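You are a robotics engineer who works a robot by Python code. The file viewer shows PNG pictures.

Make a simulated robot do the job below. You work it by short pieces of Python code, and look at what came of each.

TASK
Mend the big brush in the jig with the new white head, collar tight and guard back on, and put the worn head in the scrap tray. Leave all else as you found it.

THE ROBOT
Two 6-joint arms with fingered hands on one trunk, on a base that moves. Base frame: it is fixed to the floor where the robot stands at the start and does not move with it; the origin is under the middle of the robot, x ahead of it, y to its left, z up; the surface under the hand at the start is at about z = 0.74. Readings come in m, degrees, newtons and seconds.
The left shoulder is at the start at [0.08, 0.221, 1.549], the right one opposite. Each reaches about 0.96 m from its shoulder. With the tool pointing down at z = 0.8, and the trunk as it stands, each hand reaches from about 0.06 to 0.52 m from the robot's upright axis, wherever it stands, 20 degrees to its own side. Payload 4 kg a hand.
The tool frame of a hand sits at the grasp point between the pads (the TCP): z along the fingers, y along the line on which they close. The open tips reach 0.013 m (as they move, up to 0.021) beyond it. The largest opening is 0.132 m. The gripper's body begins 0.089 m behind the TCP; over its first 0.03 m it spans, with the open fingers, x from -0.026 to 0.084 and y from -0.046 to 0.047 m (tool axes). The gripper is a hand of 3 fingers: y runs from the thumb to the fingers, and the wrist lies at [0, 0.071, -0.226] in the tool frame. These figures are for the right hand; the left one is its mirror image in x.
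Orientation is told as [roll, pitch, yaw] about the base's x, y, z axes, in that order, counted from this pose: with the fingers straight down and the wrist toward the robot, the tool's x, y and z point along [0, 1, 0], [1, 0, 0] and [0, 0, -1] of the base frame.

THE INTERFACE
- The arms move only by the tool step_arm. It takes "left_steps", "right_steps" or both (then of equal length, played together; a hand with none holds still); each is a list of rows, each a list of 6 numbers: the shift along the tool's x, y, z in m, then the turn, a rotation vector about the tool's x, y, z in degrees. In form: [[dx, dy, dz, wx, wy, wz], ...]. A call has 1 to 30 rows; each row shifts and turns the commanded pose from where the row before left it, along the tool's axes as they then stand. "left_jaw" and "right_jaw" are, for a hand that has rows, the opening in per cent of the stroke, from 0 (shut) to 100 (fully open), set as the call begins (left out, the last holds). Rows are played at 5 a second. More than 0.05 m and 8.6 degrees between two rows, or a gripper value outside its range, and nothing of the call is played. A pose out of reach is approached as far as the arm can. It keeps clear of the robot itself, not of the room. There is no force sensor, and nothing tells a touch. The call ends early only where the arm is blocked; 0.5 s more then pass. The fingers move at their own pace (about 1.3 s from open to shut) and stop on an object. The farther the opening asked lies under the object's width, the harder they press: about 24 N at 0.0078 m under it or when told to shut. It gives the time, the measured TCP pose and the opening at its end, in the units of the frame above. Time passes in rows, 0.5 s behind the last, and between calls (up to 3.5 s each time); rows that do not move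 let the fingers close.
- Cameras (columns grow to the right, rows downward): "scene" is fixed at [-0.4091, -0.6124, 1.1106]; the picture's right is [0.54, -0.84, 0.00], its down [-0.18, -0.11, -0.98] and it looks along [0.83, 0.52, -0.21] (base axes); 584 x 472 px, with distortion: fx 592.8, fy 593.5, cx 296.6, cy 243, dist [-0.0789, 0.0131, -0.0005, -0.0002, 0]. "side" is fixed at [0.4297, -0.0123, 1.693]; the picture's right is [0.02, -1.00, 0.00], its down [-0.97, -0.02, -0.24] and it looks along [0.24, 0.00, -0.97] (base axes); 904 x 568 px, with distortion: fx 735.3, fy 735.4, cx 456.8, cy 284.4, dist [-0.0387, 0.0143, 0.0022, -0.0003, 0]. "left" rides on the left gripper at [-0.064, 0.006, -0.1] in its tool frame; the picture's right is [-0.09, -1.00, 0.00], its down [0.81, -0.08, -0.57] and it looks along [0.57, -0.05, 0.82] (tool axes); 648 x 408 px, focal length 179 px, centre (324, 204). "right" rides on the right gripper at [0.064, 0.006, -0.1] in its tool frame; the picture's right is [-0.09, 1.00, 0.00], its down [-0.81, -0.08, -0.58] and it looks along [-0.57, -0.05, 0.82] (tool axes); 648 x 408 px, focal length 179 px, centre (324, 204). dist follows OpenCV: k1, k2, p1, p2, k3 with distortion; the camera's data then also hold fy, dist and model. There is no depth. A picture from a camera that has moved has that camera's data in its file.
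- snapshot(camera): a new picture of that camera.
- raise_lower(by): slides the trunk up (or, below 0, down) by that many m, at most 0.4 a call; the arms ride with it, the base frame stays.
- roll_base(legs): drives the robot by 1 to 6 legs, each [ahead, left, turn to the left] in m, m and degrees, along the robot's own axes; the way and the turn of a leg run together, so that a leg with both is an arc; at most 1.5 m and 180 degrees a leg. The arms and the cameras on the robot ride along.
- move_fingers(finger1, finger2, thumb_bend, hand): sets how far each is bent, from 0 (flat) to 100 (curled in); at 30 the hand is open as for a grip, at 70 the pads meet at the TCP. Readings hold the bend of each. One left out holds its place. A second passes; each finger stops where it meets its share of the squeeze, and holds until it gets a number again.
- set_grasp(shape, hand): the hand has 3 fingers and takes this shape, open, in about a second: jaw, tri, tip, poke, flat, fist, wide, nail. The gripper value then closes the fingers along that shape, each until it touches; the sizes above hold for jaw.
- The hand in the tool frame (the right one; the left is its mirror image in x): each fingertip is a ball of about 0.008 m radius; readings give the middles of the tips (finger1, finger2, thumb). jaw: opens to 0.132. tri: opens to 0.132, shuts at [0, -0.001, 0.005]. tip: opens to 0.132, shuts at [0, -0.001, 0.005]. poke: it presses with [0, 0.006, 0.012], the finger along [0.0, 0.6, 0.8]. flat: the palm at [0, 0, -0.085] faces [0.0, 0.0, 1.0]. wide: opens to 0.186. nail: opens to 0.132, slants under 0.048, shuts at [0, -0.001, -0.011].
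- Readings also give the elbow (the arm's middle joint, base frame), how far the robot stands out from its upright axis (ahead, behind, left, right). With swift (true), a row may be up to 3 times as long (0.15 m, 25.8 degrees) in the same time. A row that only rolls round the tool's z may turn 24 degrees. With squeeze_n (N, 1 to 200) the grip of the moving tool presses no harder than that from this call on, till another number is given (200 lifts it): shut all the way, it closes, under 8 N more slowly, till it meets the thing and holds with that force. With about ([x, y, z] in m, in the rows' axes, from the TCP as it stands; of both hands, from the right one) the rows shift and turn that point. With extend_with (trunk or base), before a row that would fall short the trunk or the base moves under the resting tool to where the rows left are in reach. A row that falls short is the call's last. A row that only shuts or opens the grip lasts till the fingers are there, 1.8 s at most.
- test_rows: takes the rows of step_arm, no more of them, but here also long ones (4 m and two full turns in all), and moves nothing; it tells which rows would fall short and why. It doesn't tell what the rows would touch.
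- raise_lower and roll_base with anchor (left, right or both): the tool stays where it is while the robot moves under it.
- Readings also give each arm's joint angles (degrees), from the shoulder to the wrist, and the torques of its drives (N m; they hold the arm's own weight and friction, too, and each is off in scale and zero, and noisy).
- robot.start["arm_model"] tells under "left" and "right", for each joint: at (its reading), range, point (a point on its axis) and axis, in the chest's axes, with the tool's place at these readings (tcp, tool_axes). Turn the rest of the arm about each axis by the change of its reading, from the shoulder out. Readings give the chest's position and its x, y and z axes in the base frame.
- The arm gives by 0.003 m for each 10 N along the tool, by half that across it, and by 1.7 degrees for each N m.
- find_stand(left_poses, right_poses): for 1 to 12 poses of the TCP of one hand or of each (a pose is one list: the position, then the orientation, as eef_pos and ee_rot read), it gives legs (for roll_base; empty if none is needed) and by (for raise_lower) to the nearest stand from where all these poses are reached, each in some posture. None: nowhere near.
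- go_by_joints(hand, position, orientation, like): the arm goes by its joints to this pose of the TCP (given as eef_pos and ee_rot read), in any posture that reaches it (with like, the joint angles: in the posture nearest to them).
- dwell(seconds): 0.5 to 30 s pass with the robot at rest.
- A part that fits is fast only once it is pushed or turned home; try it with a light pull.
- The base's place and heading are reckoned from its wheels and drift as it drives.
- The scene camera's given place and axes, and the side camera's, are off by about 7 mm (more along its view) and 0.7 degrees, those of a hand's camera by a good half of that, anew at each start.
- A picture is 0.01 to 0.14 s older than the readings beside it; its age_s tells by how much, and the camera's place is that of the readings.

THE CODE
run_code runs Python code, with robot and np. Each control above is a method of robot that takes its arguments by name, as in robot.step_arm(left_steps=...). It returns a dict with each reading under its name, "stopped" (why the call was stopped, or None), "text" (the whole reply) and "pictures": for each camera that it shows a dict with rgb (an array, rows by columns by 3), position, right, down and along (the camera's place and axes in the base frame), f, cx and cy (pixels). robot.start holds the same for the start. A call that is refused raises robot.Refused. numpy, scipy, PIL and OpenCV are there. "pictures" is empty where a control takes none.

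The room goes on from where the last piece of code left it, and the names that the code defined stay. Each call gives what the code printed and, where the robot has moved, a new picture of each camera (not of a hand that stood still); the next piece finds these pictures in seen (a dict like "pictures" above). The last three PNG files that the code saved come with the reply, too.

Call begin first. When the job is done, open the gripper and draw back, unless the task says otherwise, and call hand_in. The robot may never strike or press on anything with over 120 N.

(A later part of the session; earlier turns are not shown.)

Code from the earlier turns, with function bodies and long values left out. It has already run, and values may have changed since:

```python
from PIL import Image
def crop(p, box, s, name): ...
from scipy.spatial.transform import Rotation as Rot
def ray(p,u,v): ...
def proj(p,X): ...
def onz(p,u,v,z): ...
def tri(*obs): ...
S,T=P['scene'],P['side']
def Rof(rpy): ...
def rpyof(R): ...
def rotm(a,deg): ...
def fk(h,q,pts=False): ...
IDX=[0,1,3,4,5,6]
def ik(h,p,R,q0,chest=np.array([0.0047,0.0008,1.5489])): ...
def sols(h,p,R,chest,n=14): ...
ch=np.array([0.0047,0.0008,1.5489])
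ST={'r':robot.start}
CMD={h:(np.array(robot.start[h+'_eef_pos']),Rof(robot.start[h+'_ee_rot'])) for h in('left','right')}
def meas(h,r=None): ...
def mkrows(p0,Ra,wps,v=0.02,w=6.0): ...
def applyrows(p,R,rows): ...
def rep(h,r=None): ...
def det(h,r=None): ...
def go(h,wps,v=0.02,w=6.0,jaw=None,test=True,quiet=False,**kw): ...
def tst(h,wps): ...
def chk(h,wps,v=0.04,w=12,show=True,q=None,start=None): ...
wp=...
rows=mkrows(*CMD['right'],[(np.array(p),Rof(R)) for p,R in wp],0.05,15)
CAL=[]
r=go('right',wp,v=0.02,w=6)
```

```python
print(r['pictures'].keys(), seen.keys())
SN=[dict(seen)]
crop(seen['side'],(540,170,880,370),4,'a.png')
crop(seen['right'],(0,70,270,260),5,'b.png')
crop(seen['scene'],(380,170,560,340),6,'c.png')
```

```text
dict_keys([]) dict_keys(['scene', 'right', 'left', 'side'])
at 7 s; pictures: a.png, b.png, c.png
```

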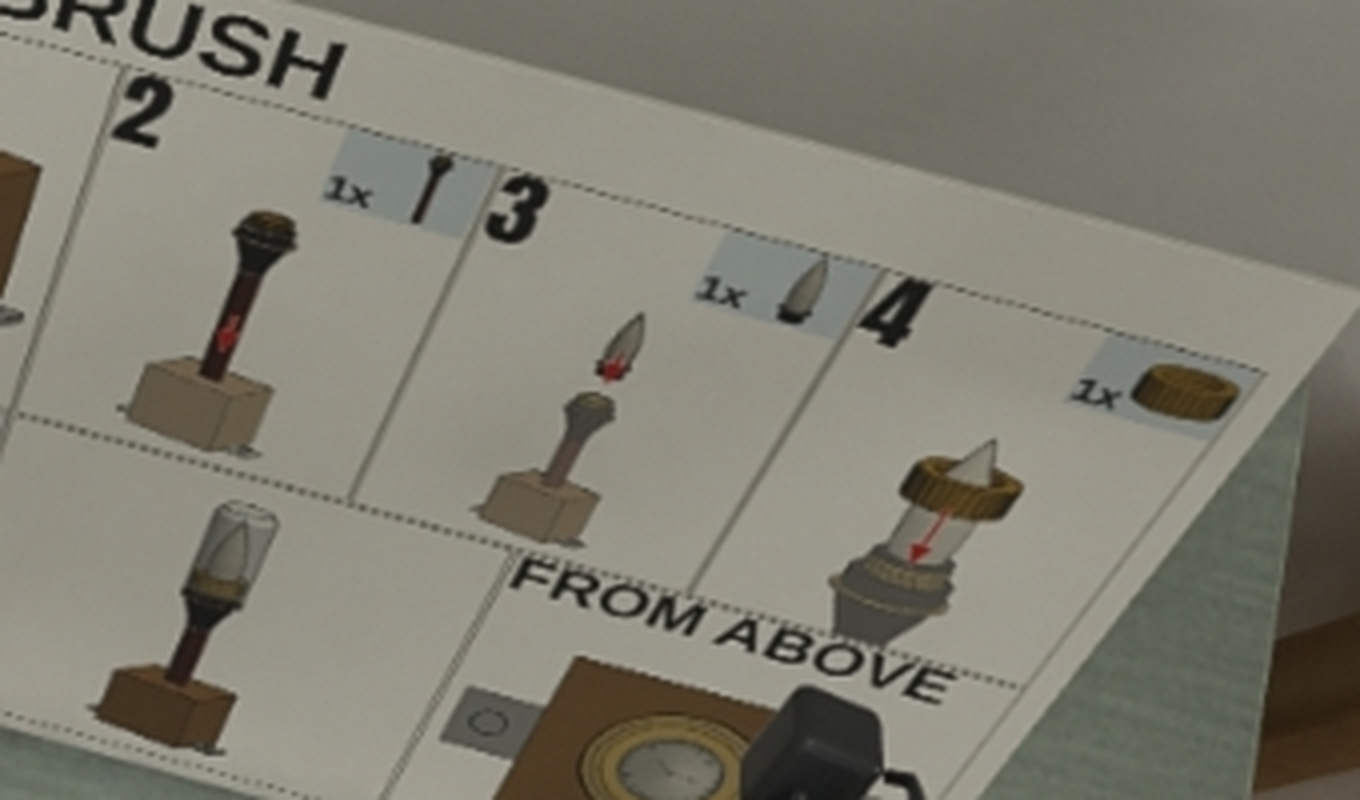

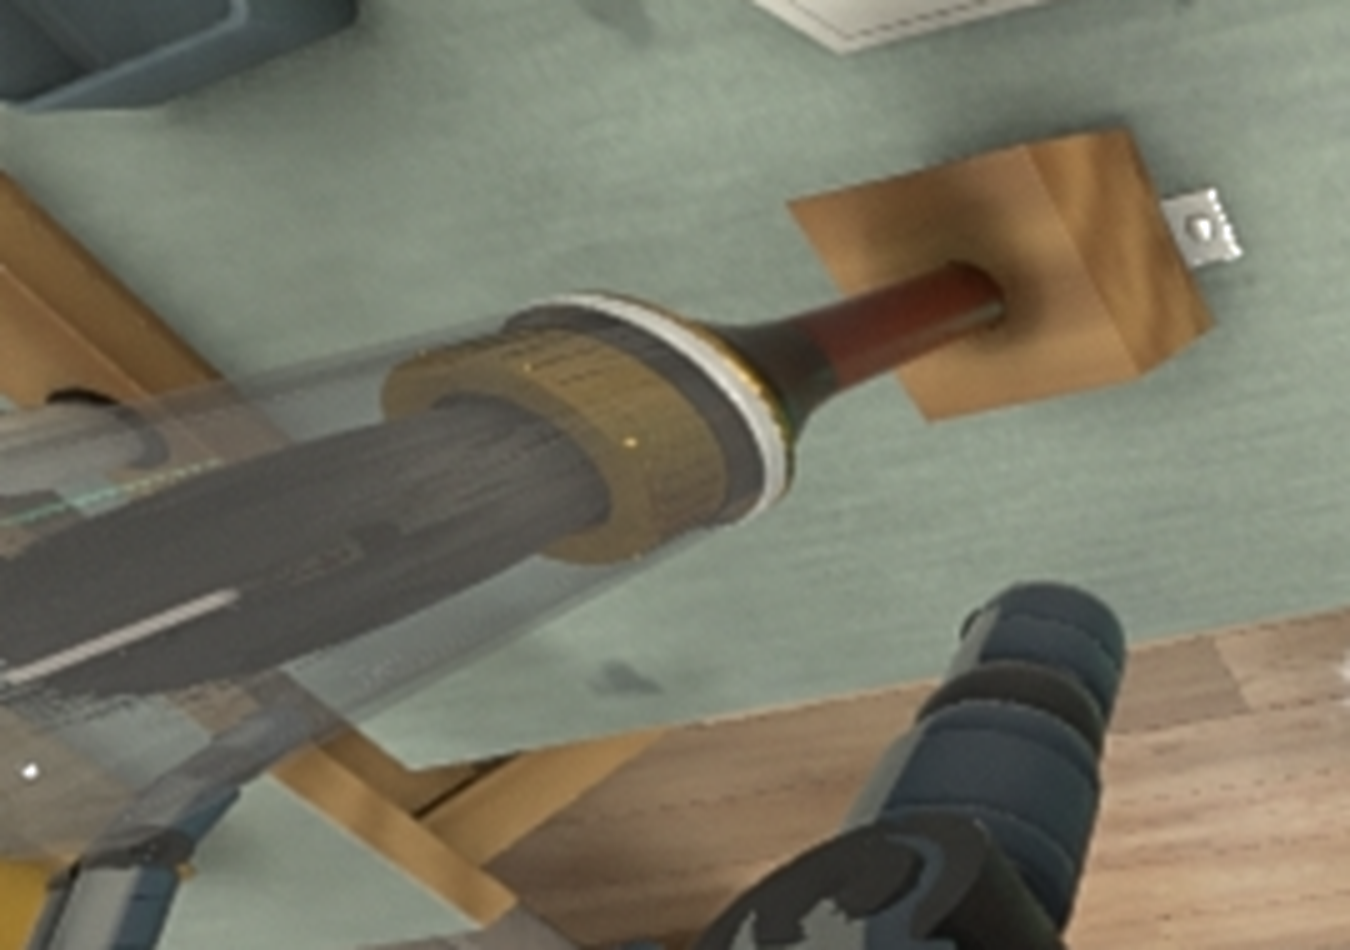

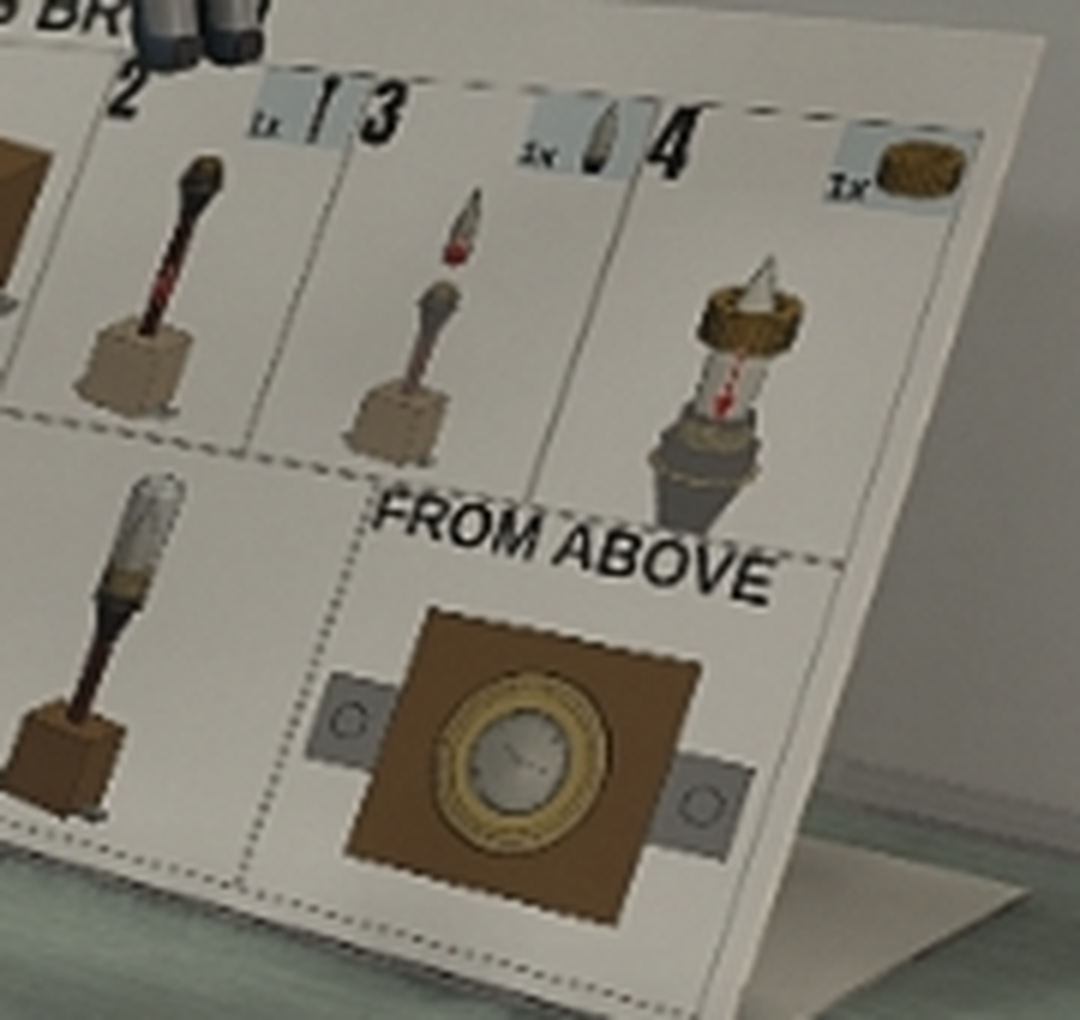

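```python
def snap(*cams):
    out={}
    for c in cams:
        r=robot.snapshot(camera=c); out[c]=r['pictures'][c]
    out['r']=ST['r']
    return out
def settle(h,p,R,n=2,tol=0.0004):
    R=Rof(R) if np.ndim(R)==1 else R
    for i in range(n):
        pm,Rm=meas(h);e=np.array(p)-pm;er=Rot.from_matrix(R@Rm.T).as_rotvec()
        if np.linalg.norm(e)<tol and np.degrees(np.linalg.norm(er))<0.25:break
        go(h,[(CMD[h][0]+e,Rot.from_rotvec(er).as_matrix()@CMD[h][1])],quiet=True)
    pm,Rm=meas(h);print(h,'settled',pm,np.round(rpyof(Rm),1),'off mm',np.round((pm-p)*1000,1))
VW=[{'right':seen['right'],'scene':seen['scene'],'side':seen['side'],'r':ST['r']}]
wp=[([0.47,-0.17,1.09],[0,0,-110]),([0.535,-0.01,1.09],[0,0,-110])]
chk('right',wp)
r=go('right',wp); det('right')
VW.append(snap('right','scene','side'))
print({k:v for k,v in VW[-1]['right'].items() if k!='rgb'})
```

```text
[ 0.46  -0.185  1.055] [   0.    0. -110.] [  5.  -1. 115.  39. -99. 117.] 0.0
[ 0.47 -0.17  1.09] [   0.    0. -110.] [   2.    2.  118.   39. -103.  123.] 0.0
[ 0.483 -0.138  1.09 ] [   0.    0. -110.] [  -3.    4.  116.   37. -100.  126.] 0.0
[ 0.496 -0.106  1.09 ] [   0.    0. -110.] [ -7.   6. 113.  35. -97. 129.] 0.0
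[ 0.509 -0.074  1.09 ] [   0.    0. -110.] [-11.   9. 110.  33. -94. 131.] 0.0
[ 0.522 -0.042  1.09 ] [   0.    0. -110.] [-15.  12. 106.  32. -92. 134.] 0.0
[ 0.535 -0.01   1.09 ] [   0.    0. -110.] [-19.  15. 102.  30. -89. 136.] 0.0
right t 9.8 pos [ 0.5335 -0.0092  1.0921] rot [0.1, -0.3, -110.0] err mm [-1.5  0.8  2.1] deg [-0.3  0.   0. ] w 0.1319 stop None
  q [-18.8, 14.3, 0.0, 103.1, 29.8, -89.7, 136.1] tq [-0.73, 10.01, -0.54, 5.93, 0.22, 0.38, 0.04] bend [30.0, 30.0, 30.0] tips [[0.0124, 0.0745, 0.0043], [-0.0117, 0.0741, 0.0046], [-0.0006, -0.0753, 0.0036]] chest [0.0035, 0.001, 1.5482]
{'position': array([ 0.5928, -0.037 ,  1.1911]), 'right': array([-0.4277, -0.9039,  0.0038]), 'down': array([-0.7405,  0.3529,  0.572 ]), 'along': array([-0.5184,  0.2418, -0.8203]), 'f': 178.8, 'cx': 324.0, 'cy': 204.0, 'age_s': 0.025}
at 10 s; pictures: scene, right, side
```

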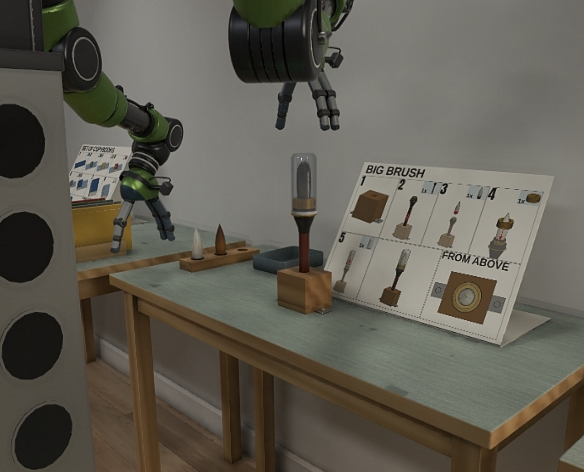

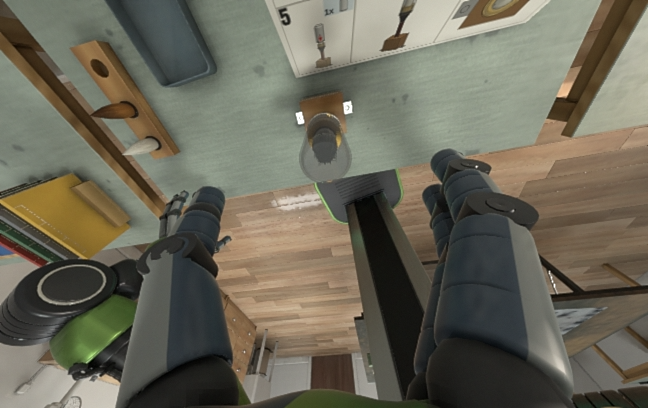

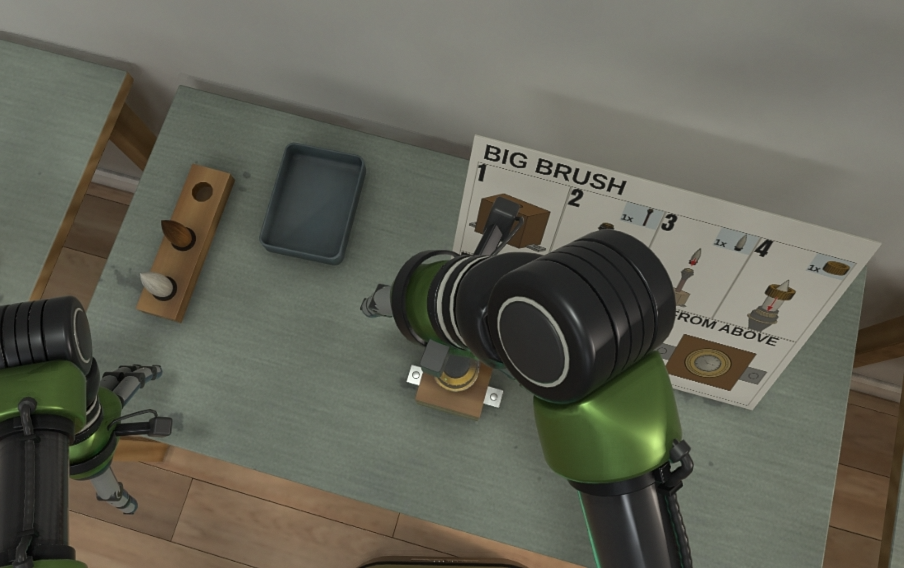

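```python
for p,yaw in (([0.535,-0.01,1.01],-110),([0.535,-0.01,1.01],-135),([0.535,-0.01,1.01],-60)):
    go('right',[(p,[0,0,yaw])]); det('right'); VW.append(snap('right','scene','side'))
def Rside(a,tilt=0):
    a=np.radians(a);t=np.radians(tilt)
    z=np.array([np.cos(a)*np.cos(t),np.sin(a)*np.cos(t),-np.sin(t)]);y=np.array([-np.sin(a),np.cos(a),0]);x=np.cross(y,z)
    return np.stack([x,y,z],1)
for a in (-90,-70,-50,-30,-10):
    ss=sols('left',np.array([0.535,-0.01,0.86]),Rside(a),ch,8)
    print(a,np.round(rpyof(Rside(a))),[np.round(q[IDX]).astype(int).tolist() for q in ss])
    if ss: print(np.round(fk('left',ss[0],True)[2][3:]+ch,2).tolist())
ims=[Image.fromarray(v['right']['rgb']).crop((200,20,460,280)).resize((650,650),Image.LANCZOS) for v in VW[1:]]
W=Image.new('RGB',(1300,1300))
for i,im in enumerate(ims):W.paste(im,((i%2)*650,(i//2)*650))
W.save('a.png')
```

```text
right t 11.2 pos [ 0.5333 -0.0096  1.0127] rot [0.0, -0.3, -110.0] err mm [-1.7  0.4  2.7] deg [-0.3  0.1  0. ] w 0.1319 stop None
  q [-18.8, 11.1, 0.0, 93.5, 30.5, -78.7, 129.7] tq [0.29, 9.76, -0.83, 6.41, 0.42, 0.3, -0.22] bend [30.0, 30.0, 30.0] tips [[0.0124, 0.0745, 0.0043], [-0.0117, 0.0741, 0.0046], [-0.0006, -0.0753, 0.0036]] chest [0.0034, 0.0009, 1.5482]
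right t 12.7 pos [ 0.5347 -0.0098  1.0101] rot [-0.2, -0.1, -135.0] err mm [-0.3  0.2  0.1] deg [ 0.1  0.2 -0. ] w 0.1319 stop None
  q [-21.8, 8.5, 0.0, 96.8, 15.8, -68.4, 155.9] tq [-0.69, 8.5, 0.09, 5.78, -0.05, 0.29, -0.03] bend [30.0, 30.0, 30.0] tips [[0.0124, 0.0745, 0.0043], [-0.0117, 0.0741, 0.0046], [-0.0006, -0.0753, 0.0036]] chest [0.0032, 0.0009, 1.5482]
right t 15.8 pos [ 0.5346 -0.0096  1.0104] rot [0.3, -0.2, -59.9] err mm [-0.4  0.4  0.4] deg [-0.  -0.4  0.1] w 0.1319 stop None
  q [-17.2, 20.1, 0.0, 80.9, 40.6, -106.4, 87.0] tq [-0.24, 12.12, -0.28, 5.73, 0.39, -0.08, -0.12] bend [30.0, 30.0, 30.0] tips [[0.0124, 0.0745, 0.0043], [-0.0117, 0.0741, 0.0046], [-0.0006, -0.0753, 0.0036]] chest [0.0039, 0.0011, 1.5481]
-90 [-90.   0.   0.] []
-70 [-90.   0.  20.] []
-50 [-90.   0.  40.] []
-30 [-90.   0.  60.] []
-10 [-90.   0.  80.] []
at 16 s; pictures: scene, right, side, a.png
```

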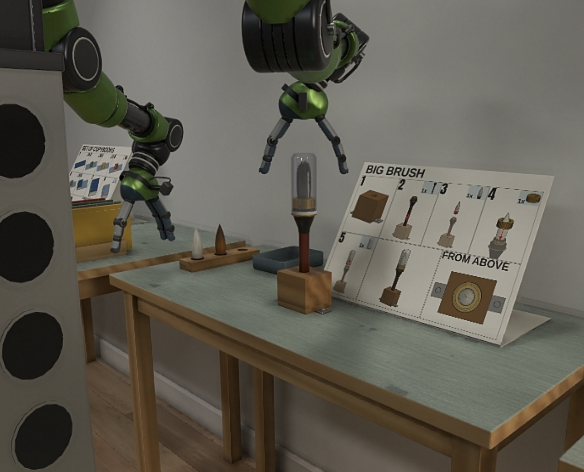

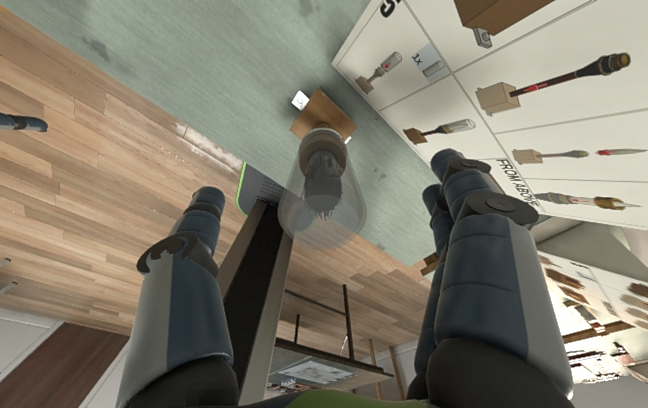

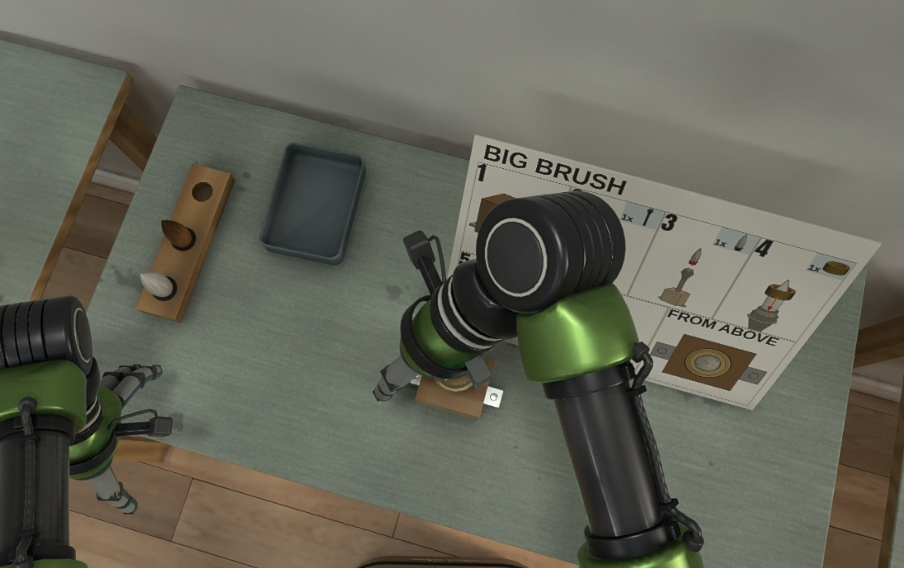

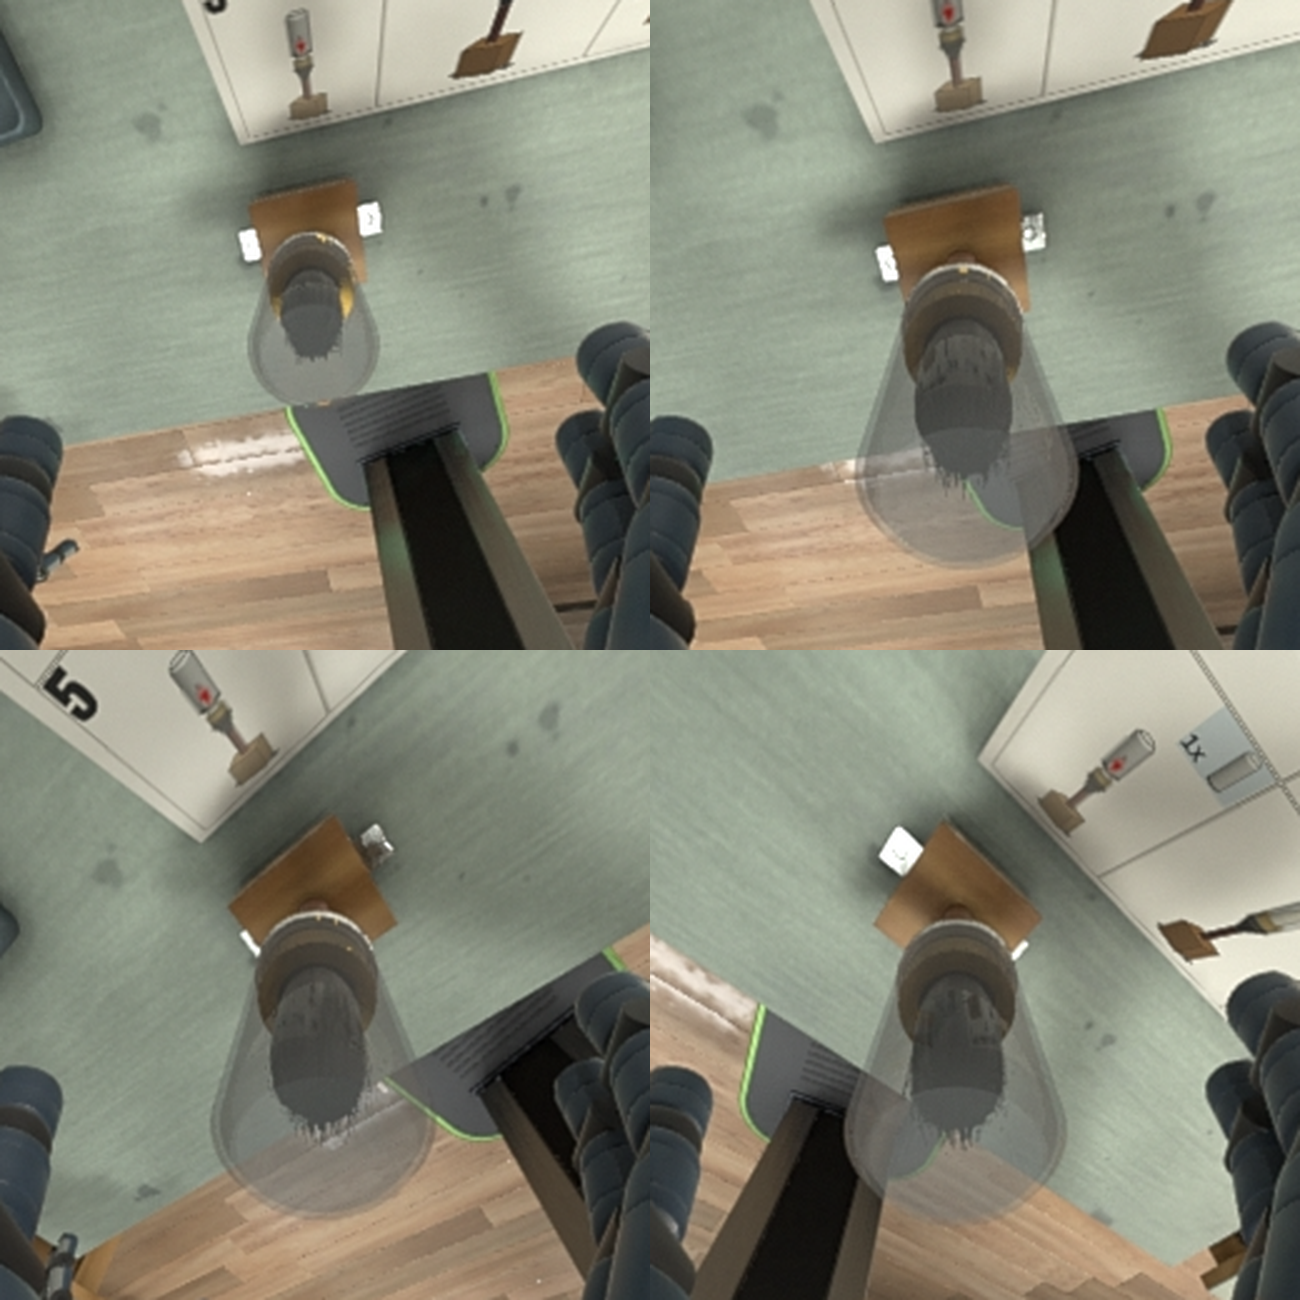

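```python
Z=[[0.]*6]
def grip(h,jaw,sq=None,n=1):
    a={h+'_steps':Z*n,h+'_jaw':jaw}
    if sq is not None:a['squeeze_n']=sq
    r=robot.step_arm(**a);ST['r']=r
    return r
def tips(h):
    p,R=meas(h);t=np.array(ST['r'][h+'_fingertips']);return p+t@R.T
def circ(t):
    A=np.c_[2*t[:,0],2*t[:,1],np.ones(3)];s=np.linalg.solve(A,(t[:,:2]**2).sum(1));return s[:2],np.sqrt(s[2]+s[:2]@s[:2])
grip('right',55); rep('right'); det('right')
grip('right',0,3,n=8); rep('right'); det('right'); print(tips('right'),circ(tips('right')))
VW.append(snap('right','scene','side'))
```

```text
right t 17.5 pos [ 0.5346 -0.0097  1.0105] rot [0.3, -0.2, -59.9] err mm [-0.4  0.3  0.5] deg [-0.  -0.4  0.1] w 0.0724 stop None
  q [-17.2, 20.1, 0.0, 80.8, 40.6, -106.4, 87.1] tq [0.06, 11.27, -0.26, 5.99, 0.55, -0.03, -0.06] bend [48.0, 48.0, 48.0] tips [[0.0121, 0.044, 0.0044], [-0.0118, 0.0441, 0.0057], [0.0005, -0.0452, 0.0034]] chest [0.0036, 0.0009, 1.5482]
right t 20.3 pos [ 0.5346 -0.0096  1.0103] rot [0.3, -0.2, -59.9] err mm [-0.4  0.4  0.3] deg [-0.  -0.4  0.1] w 0.0419 stop None
  q [-17.2, 20.1, 0.0, 80.8, 40.6, -106.4, 87.0] tq [-0.03, 11.93, -0.16, 6.2, 0.47, 0.02, -0.1] bend [59.0, 57.0, 57.0] tips [[0.0125, 0.0265, 0.0053], [-0.012, 0.0297, 0.0048], [-0.0004, -0.0314, 0.004]] chest [0.0037, 0.001, 1.5481]
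[[ 0.5587 -0.0263  1.0052]
 [ 0.5391 -0.0413  1.0055]
 [ 0.5185  0.0174  1.0062]] (array([ 0.5315, -0.0111]), np.float64(0.03122154913040682))
at 20 s; pictures: scene, right, side
```

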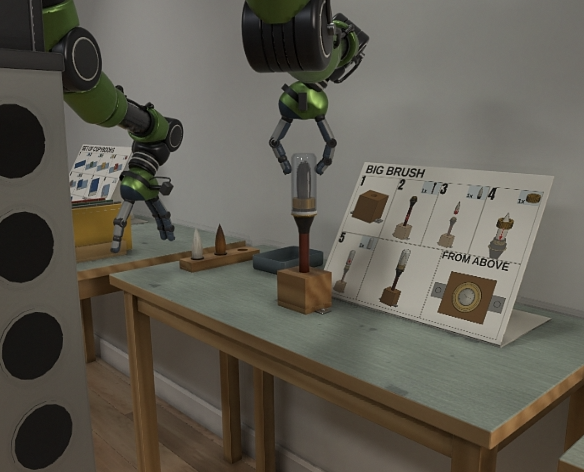

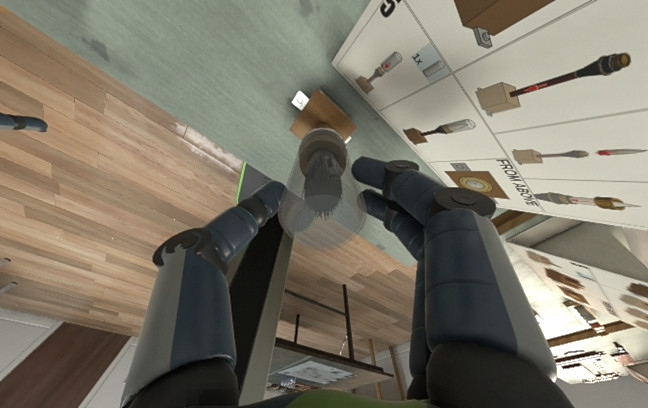

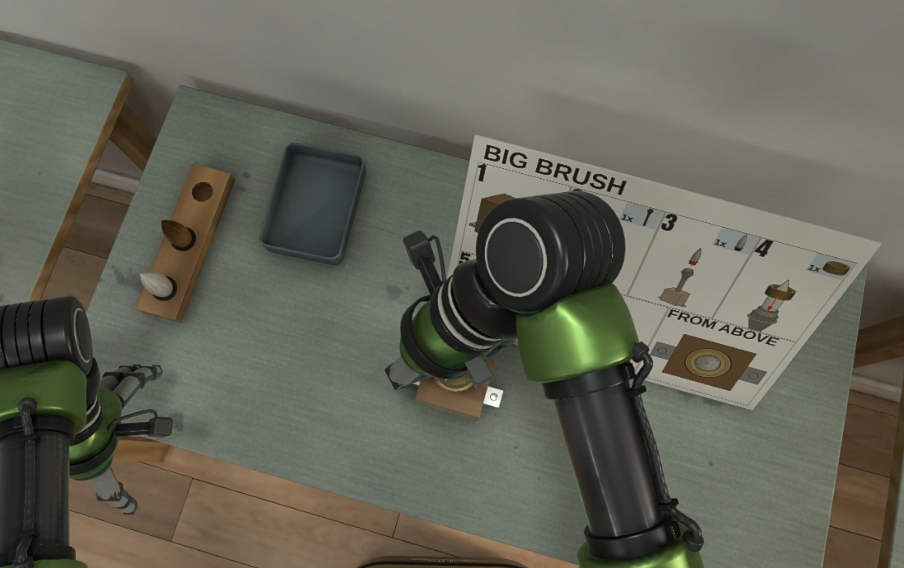

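```python
grip('right',60,n=2)
go('right',[([0.532,-0.0115,1.01],[0,0,-135])])
grip('right',0,3,n=8); rep('right'); det('right'); print(tips('right'),circ(tips('right')))
VW.append(snap('right','scene','side'))
for i in range(3):
    grip('right',0,3,n=1);print(circ(tips('right')))
grip('right',70,n=2)
for dz in (0,-0.05,-0.1):
  for tilt in (0,15,30):
    for a in (-80,-55,-30):
        ss=sols('left',np.array([0.532,-0.011,0.865]),Rside(a,tilt),ch+[0,0,dz],4)
        print(dz,tilt,a,[np.round(q[IDX]).astype(int).tolist() for q in ss], np.round(fk('left',ss[0],True)[2][[3,5]]+ch+[0,0,dz],2).tolist() if ss else '')
```

```text
right t 24.8 pos [ 0.5308 -0.0109  1.0118] rot [-0.2, 0.2, -135.1] err mm [-1.2  0.6  1.8] deg [ 0.3 -0.  -0.1] w 0.0804 stop None
right t 28.0 pos [ 0.5309 -0.0109  1.0116] rot [-0.2, 0.2, -135.1] err mm [-1.1  0.6  1.6] deg [ 0.3 -0.  -0.1] w 0.0424 stop None
  q [-21.7, 7.7, 0.0, 97.7, 16.1, -68.3, 155.7] tq [-0.15, 9.22, -0.29, 6.16, 0.07, 0.38, -0.03] bend [58.0, 57.0, 57.0] tips [[0.0126, 0.028, 0.0047], [-0.0116, 0.0294, 0.0064], [0.0005, -0.0323, 0.0038]] chest [0.0033, 0.0009, 1.5482]
[[ 0.52   -0.0396  1.0068]
 [ 0.5019 -0.0234  1.0051]
 [ 0.5541  0.0116  1.0079]] (array([ 0.5305, -0.0096]), np.float64(0.03174655780242637))
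(array([ 0.5305, -0.0096]), np.float64(0.03174655780242637))
(array([ 0.5305, -0.0096]), np.float64(0.031744666442800204))
(array([ 0.5305, -0.0096]), np.float64(0.03174655780242637))
0 0 -80 [] 
0 0 -55 [] 
0 0 -30 [] 
0 15 -80 [] 
0 15 -55 [] 
0 15 -30 [[-12, 6, 42, 103, -60, -32]] [[0.15, 0.21, 1.18], [0.38, 0.16, 0.92]]
0 30 -80 [] 
0 30 -55 [[-5, 15, 42, 69, -81, -12], [-5, 15, 42, -111, 82, 168]] [[0.21, 0.21, 1.2], [0.48, 0.19, 0.98]]
0 30 -30 [[-13, 1, 60, 81, -55, 0]] [[0.12, 0.21, 1.18], [0.4, 0.15, 0.98]]
-0.05 0 -80 [] 
-0.05 0 -55 [] 
-0.05 0 -30 [[-11, 6, 40, -67, 68, 131]] [[0.16, 0.21, 1.13], [0.37, 0.16, 0.87]]
-0.05 15 -80 [] 
-0.05 15 -55 [[-2, 12, 44, 78, -87, -23]] [[0.2, 0.22, 1.14], [0.47, 0.21, 0.92]]
-0.05 15 -30 [[-12, -2, 63, -85, 58, 162], [-12, -2, 63, 95, -58, -18]] [[0.1, 0.22, 1.12], [0.38, 0.16, 0.92]]
-0.05 30 -80 [[-3, 30, 28, 54, -101, -22]] [[0.3, 0.21, 1.19], [0.57, 0.19, 0.98]]
-0.05 30 -55 [[-5, 8, 61, 67, -86, 0]] [[0.17, 0.21, 1.13], [0.48, 0.19, 0.98]]
-0.05 30 -30 [[-13, -4, 75, 75, -57, 12]] [[0.09, 0.22, 1.12], [0.4, 0.15, 0.98]]
-0.1 0 -80 [] 
-0.1 0 -55 [[-1, 13, 42, -92, 93, 145], [-1, 13, 42, 88, -93, -35]] [[0.2, 0.22, 1.09], [0.46, 0.21, 0.87]]
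-0.1 0 -30 [[-11, -2, 61, -73, 64, 145], [-11, -2, 61, 107, -64, -35]] [[0.1, 0.22, 1.07], [0.37, 0.16, 0.87]]
-0.1 15 -80 [[-1, 29, 28, 63, -108, -31], [-1, 29, 28, -117, 108, 149]] [[0.3, 0.22, 1.14], [0.56, 0.22, 0.92]]
-0.1 15 -55 [[-2, 6, 63, 78, -90, -11]] [[0.16, 0.22, 1.08], [0.47, 0.21, 0.92]]
-0.1 15 -30 [] 
-0.1 30 -80 [[-3, 21, 52, 58, -110, -9], [-3, 21, 52, -122, 110, 171]] [[0.25, 0.21, 1.11], [0.57, 0.19, 0.98]]
-0.1 30 -55 [[-5, 5, 74, 67, -90, 9]] [[0.15, 0.22, 1.08], [0.48, 0.19, 0.98]]
-0.1 30 -30 [[-13, -7, 87, -110, 60, -158], [-13, -7, 87, 70, -60, 22]] [[0.08, 0.22, 1.07], [0.4, 0.15, 0.98]]
at 31 s; pictures: scene, right, side
```

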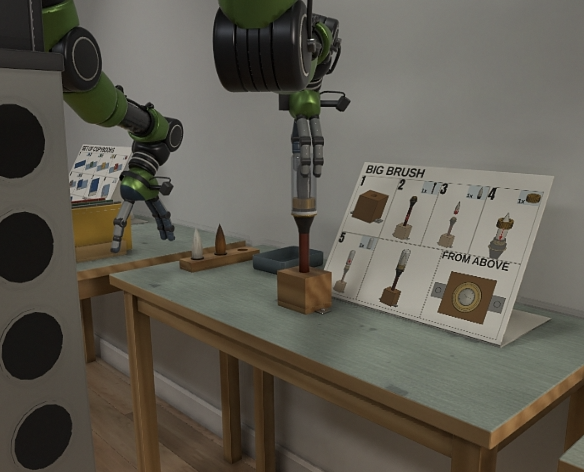

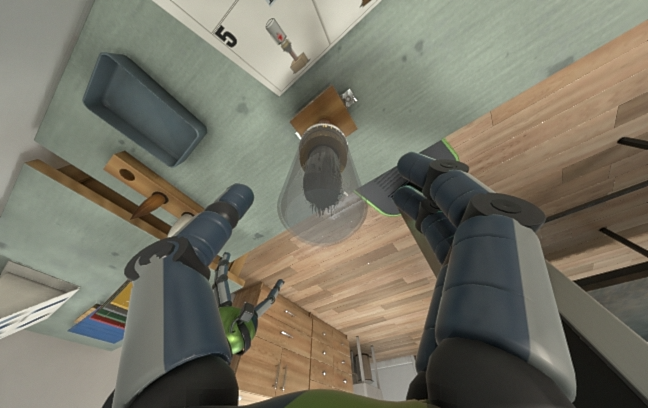

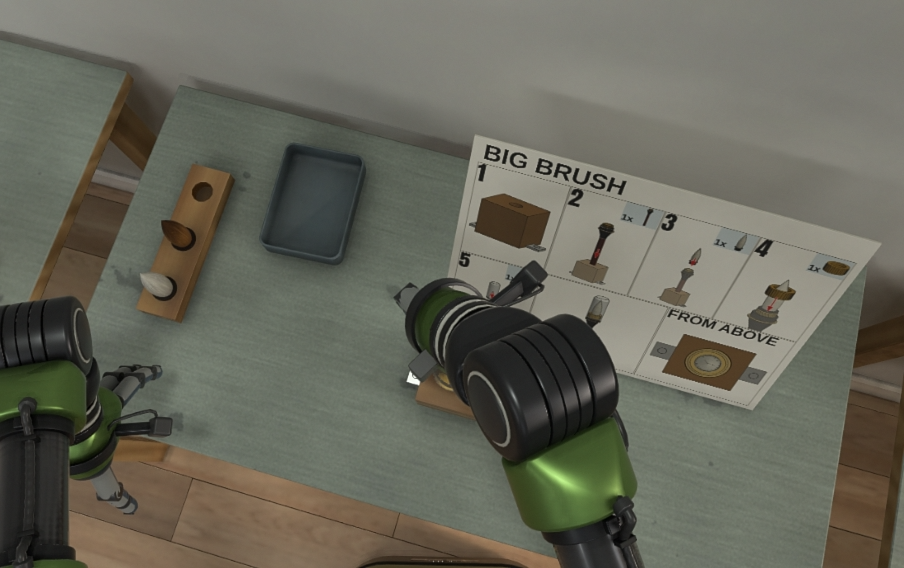

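```python
AX=np.array([0.5315,-0.0105])
def axp(z): return np.array([AX[0],AX[1],z])
wp=[([0.47,0.33,0.88],[0,-25,0]),([0.47,0.25,0.96],[-30,-35,20]),([0.44,0.12,0.98],Rside(-30,10))]
chk('left',wp); tst('left',wp)
```

```text
[0.459 0.343 0.858] [-0. -8.  0.] [  16.   10.   70.   -9. -111.  -17.] 0.0
[0.464 0.337 0.869] [ -0. -17.   0.] [  17.    5.   79.   -7. -106.  -17.] 0.0
[0.47 0.33 0.88] [  0. -25.  -0.] [  17.   -0.   87.   -4. -101.  -17.] 0.0
[0.47  0.303 0.907] [ -9. -29.   6.] [  18.   -3.   93.    5. -102.  -17.] 0.0
[0.47  0.277 0.933] [-19. -33.  12.] [  20.   -6.   99.   14. -103.  -17.] 0.0
[0.47 0.25 0.96] [-30. -35.  20.] [  21.   -9.  103.   23. -103.  -16.] 0.0
[0.465 0.228 0.963] [-41. -32.  30.] [  23.  -11.  102.   33. -102.  -14.] 0.0
[0.46  0.207 0.967] [-51. -27.  38.] [  24.  -12.  100.   42. -100.  -13.] 0.0
[0.455 0.185 0.97 ] [-60. -22.  45.] [ 25. -14.  98.  52. -98. -12.] 0.0
[0.45  0.163 0.973] [-67. -15.  51.] [ 25. -16.  95.  61. -95. -12.] 0.0
[0.445 0.142 0.977] [-74.  -8.  56.] [ 23. -18.  91.  72. -91. -13.] 0.0
[0.44 0.12 0.98] [-80.   0.  60.] [ 19. -19.  87.  83. -87. -15.] 0.0
every row is in reach
left fingertips at the last pose, as now bent (base frame): [[0.482, 0.18, 0.991], [0.478, 0.182, 0.967], [0.404, 0.053, 0.979]]
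at 31 s; pictures: scene, side
```

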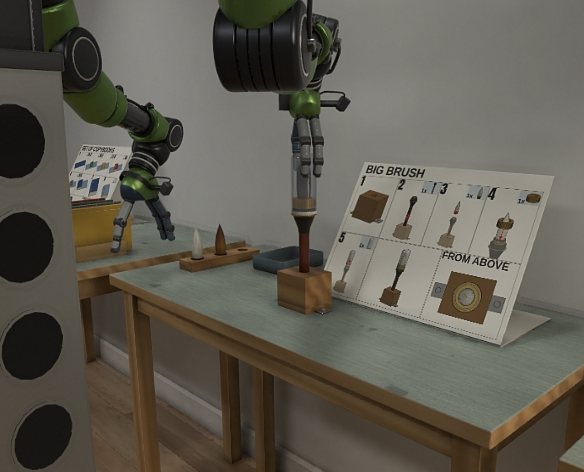

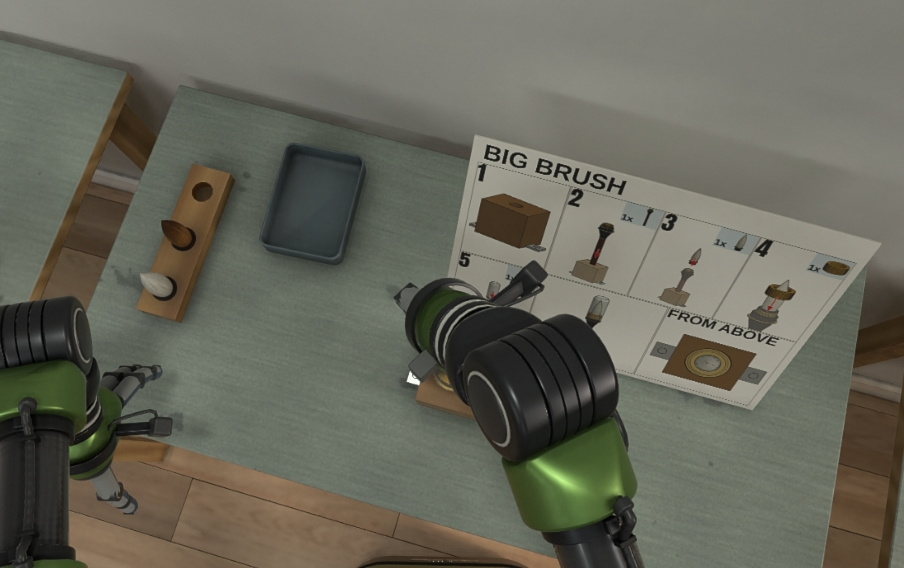

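```python
go('right',[(axp(1.10),[0,0,-110])])
go('left',wp); det('left')
VW.append(snap('left','right','scene','side'))
```

```text
right t 32.1 pos [ 0.5308 -0.0101  1.1032] rot [0.4, 0.0, -110.0] err mm [-0.7  0.4  3.2] deg [-0.1 -0.4 -0. ] w 0.0933 stop None
left t 37.6 pos [0.4383 0.12   0.9799] rot [-79.8, -0.2, 60.1] err mm [-1.7 -0.  -0.1] deg [0.3 0.1 0.1] w 0.1319 stop None
  q [19.4, -19.8, 0.0, 87.8, 82.7, -86.9, -15.6] tq [0.02, 1.6, 0.88, 7.04, 1.39, -0.28, -0.2] bend [30.0, 30.0, 30.0] tips [[-0.0125, 0.074, 0.0044], [0.012, 0.0741, 0.0049], [0.0, -0.075, 0.0043]] chest [0.0023, 0.0008, 1.5504]
at 38 s; pictures: scene, right, left, side
```

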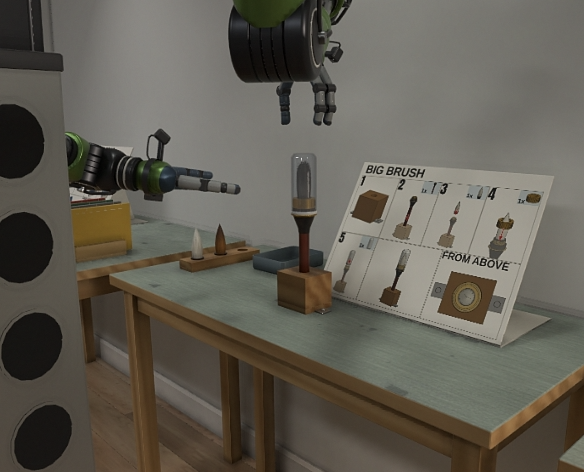

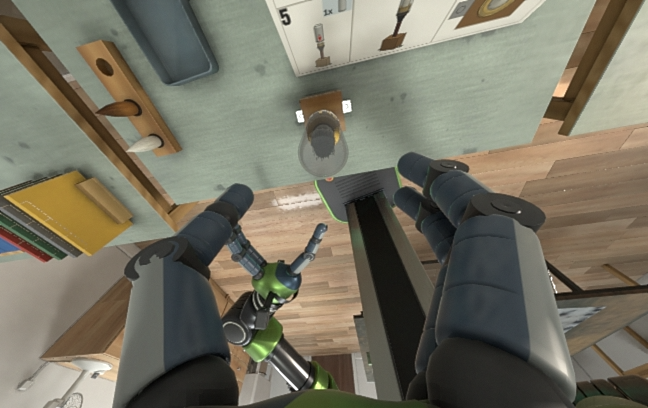

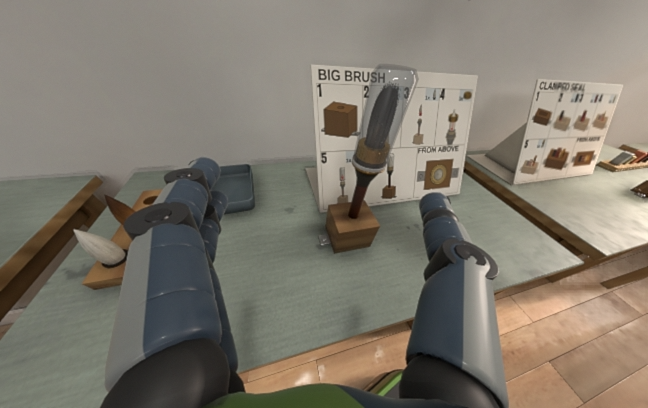

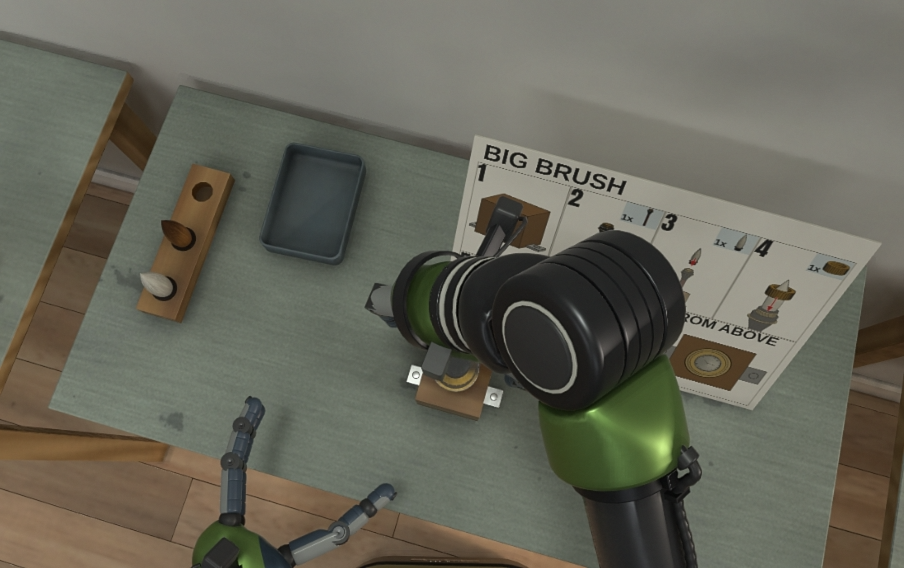

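```python
from PIL import ImageDraw
def tipsr(h,r):
    p,R=meas(h,r);return p+np.array(r[h+'_fingertips'])@R.T
def ring(c,r,n=48,axis=None):
    t=np.linspace(0,2*np.pi,n+1)
    return np.array(c)+r*np.c_[np.cos(t),np.sin(t),0*t]
def ov(p,box,s,lines=(),balls=(),gamma=1.0):
    a=p['rgb']
    if gamma!=1: a=(255*(a/255.)**gamma).astype(np.uint8)
    im=Image.fromarray(a).crop(box);im=im.resize((int(im.width*s),int(im.height*s)),Image.BICUBIC);d=ImageDraw.Draw(im)
    f=lambda uv:[((u+.5-box[0])*s,(v+.5-box[1])*s) for u,v in uv]
    cols=['red','lime','cyan','yellow','magenta','orange','blue']
    for i,L in enumerate(lines): d.line(f(proj(p,L)),fill=cols[i%7],width=1)
    for c,r in balls:
        (u,v),=f(proj(p,c));rr=r*p['f']/((c-p['position'])@p['along'])*s
        d.ellipse([u-rr,v-rr,u+rr,v+rr],outline='red')
    return im
def tile(ims,name,cols=None):
    cols=cols or len(ims);w=max(i.width for i in ims);h=max(i.height for i in ims)
    W=Image.new('RGB',(w*cols,h*((len(ims)+cols-1)//cols)))
    for i,im in enumerate(ims):W.paste(im,((i%cols)*w,(i//cols)*h))
    W.save(name)
def tipview(v,cam,h,j,half=20,s=8):
    t=tipsr(h,v['r']);u,w=proj(v[cam],t[j])[0];u=int(u);w=int(w)
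    return ov(v[cam],(u-half,w-half,u+half,w+half),s,balls=[(x,0.008) for x in t],gamma=0.6)
tile([tipview(VW[i],'scene',h,j) for i,h,j in((0,'right',2),(0,'right',0),(1,'right',2),(1,'right',1),(4,'right',2),(4,'right',0),(7,'left',2),(0,'left',2))],'a.png',4)
v0={'side':T,'r':robot.start}
tile([tipview(v,'side',h,j) for v,h,j in((v0,'right',2),(v0,'left',2),(v0,'left',0),(VW[0],'right',2),(VW[1],'right',2),(VW[4],'right',2),(VW[7],'left',2),(VW[7],'left',0))],'b.png',4)
tile([tipview(VW[7],c,c,j,40,5) for c in('right','left') for j in range(3)],'c.png',3)
```

```text
at 38 s; pictures: a.png, b.png, c.png
```

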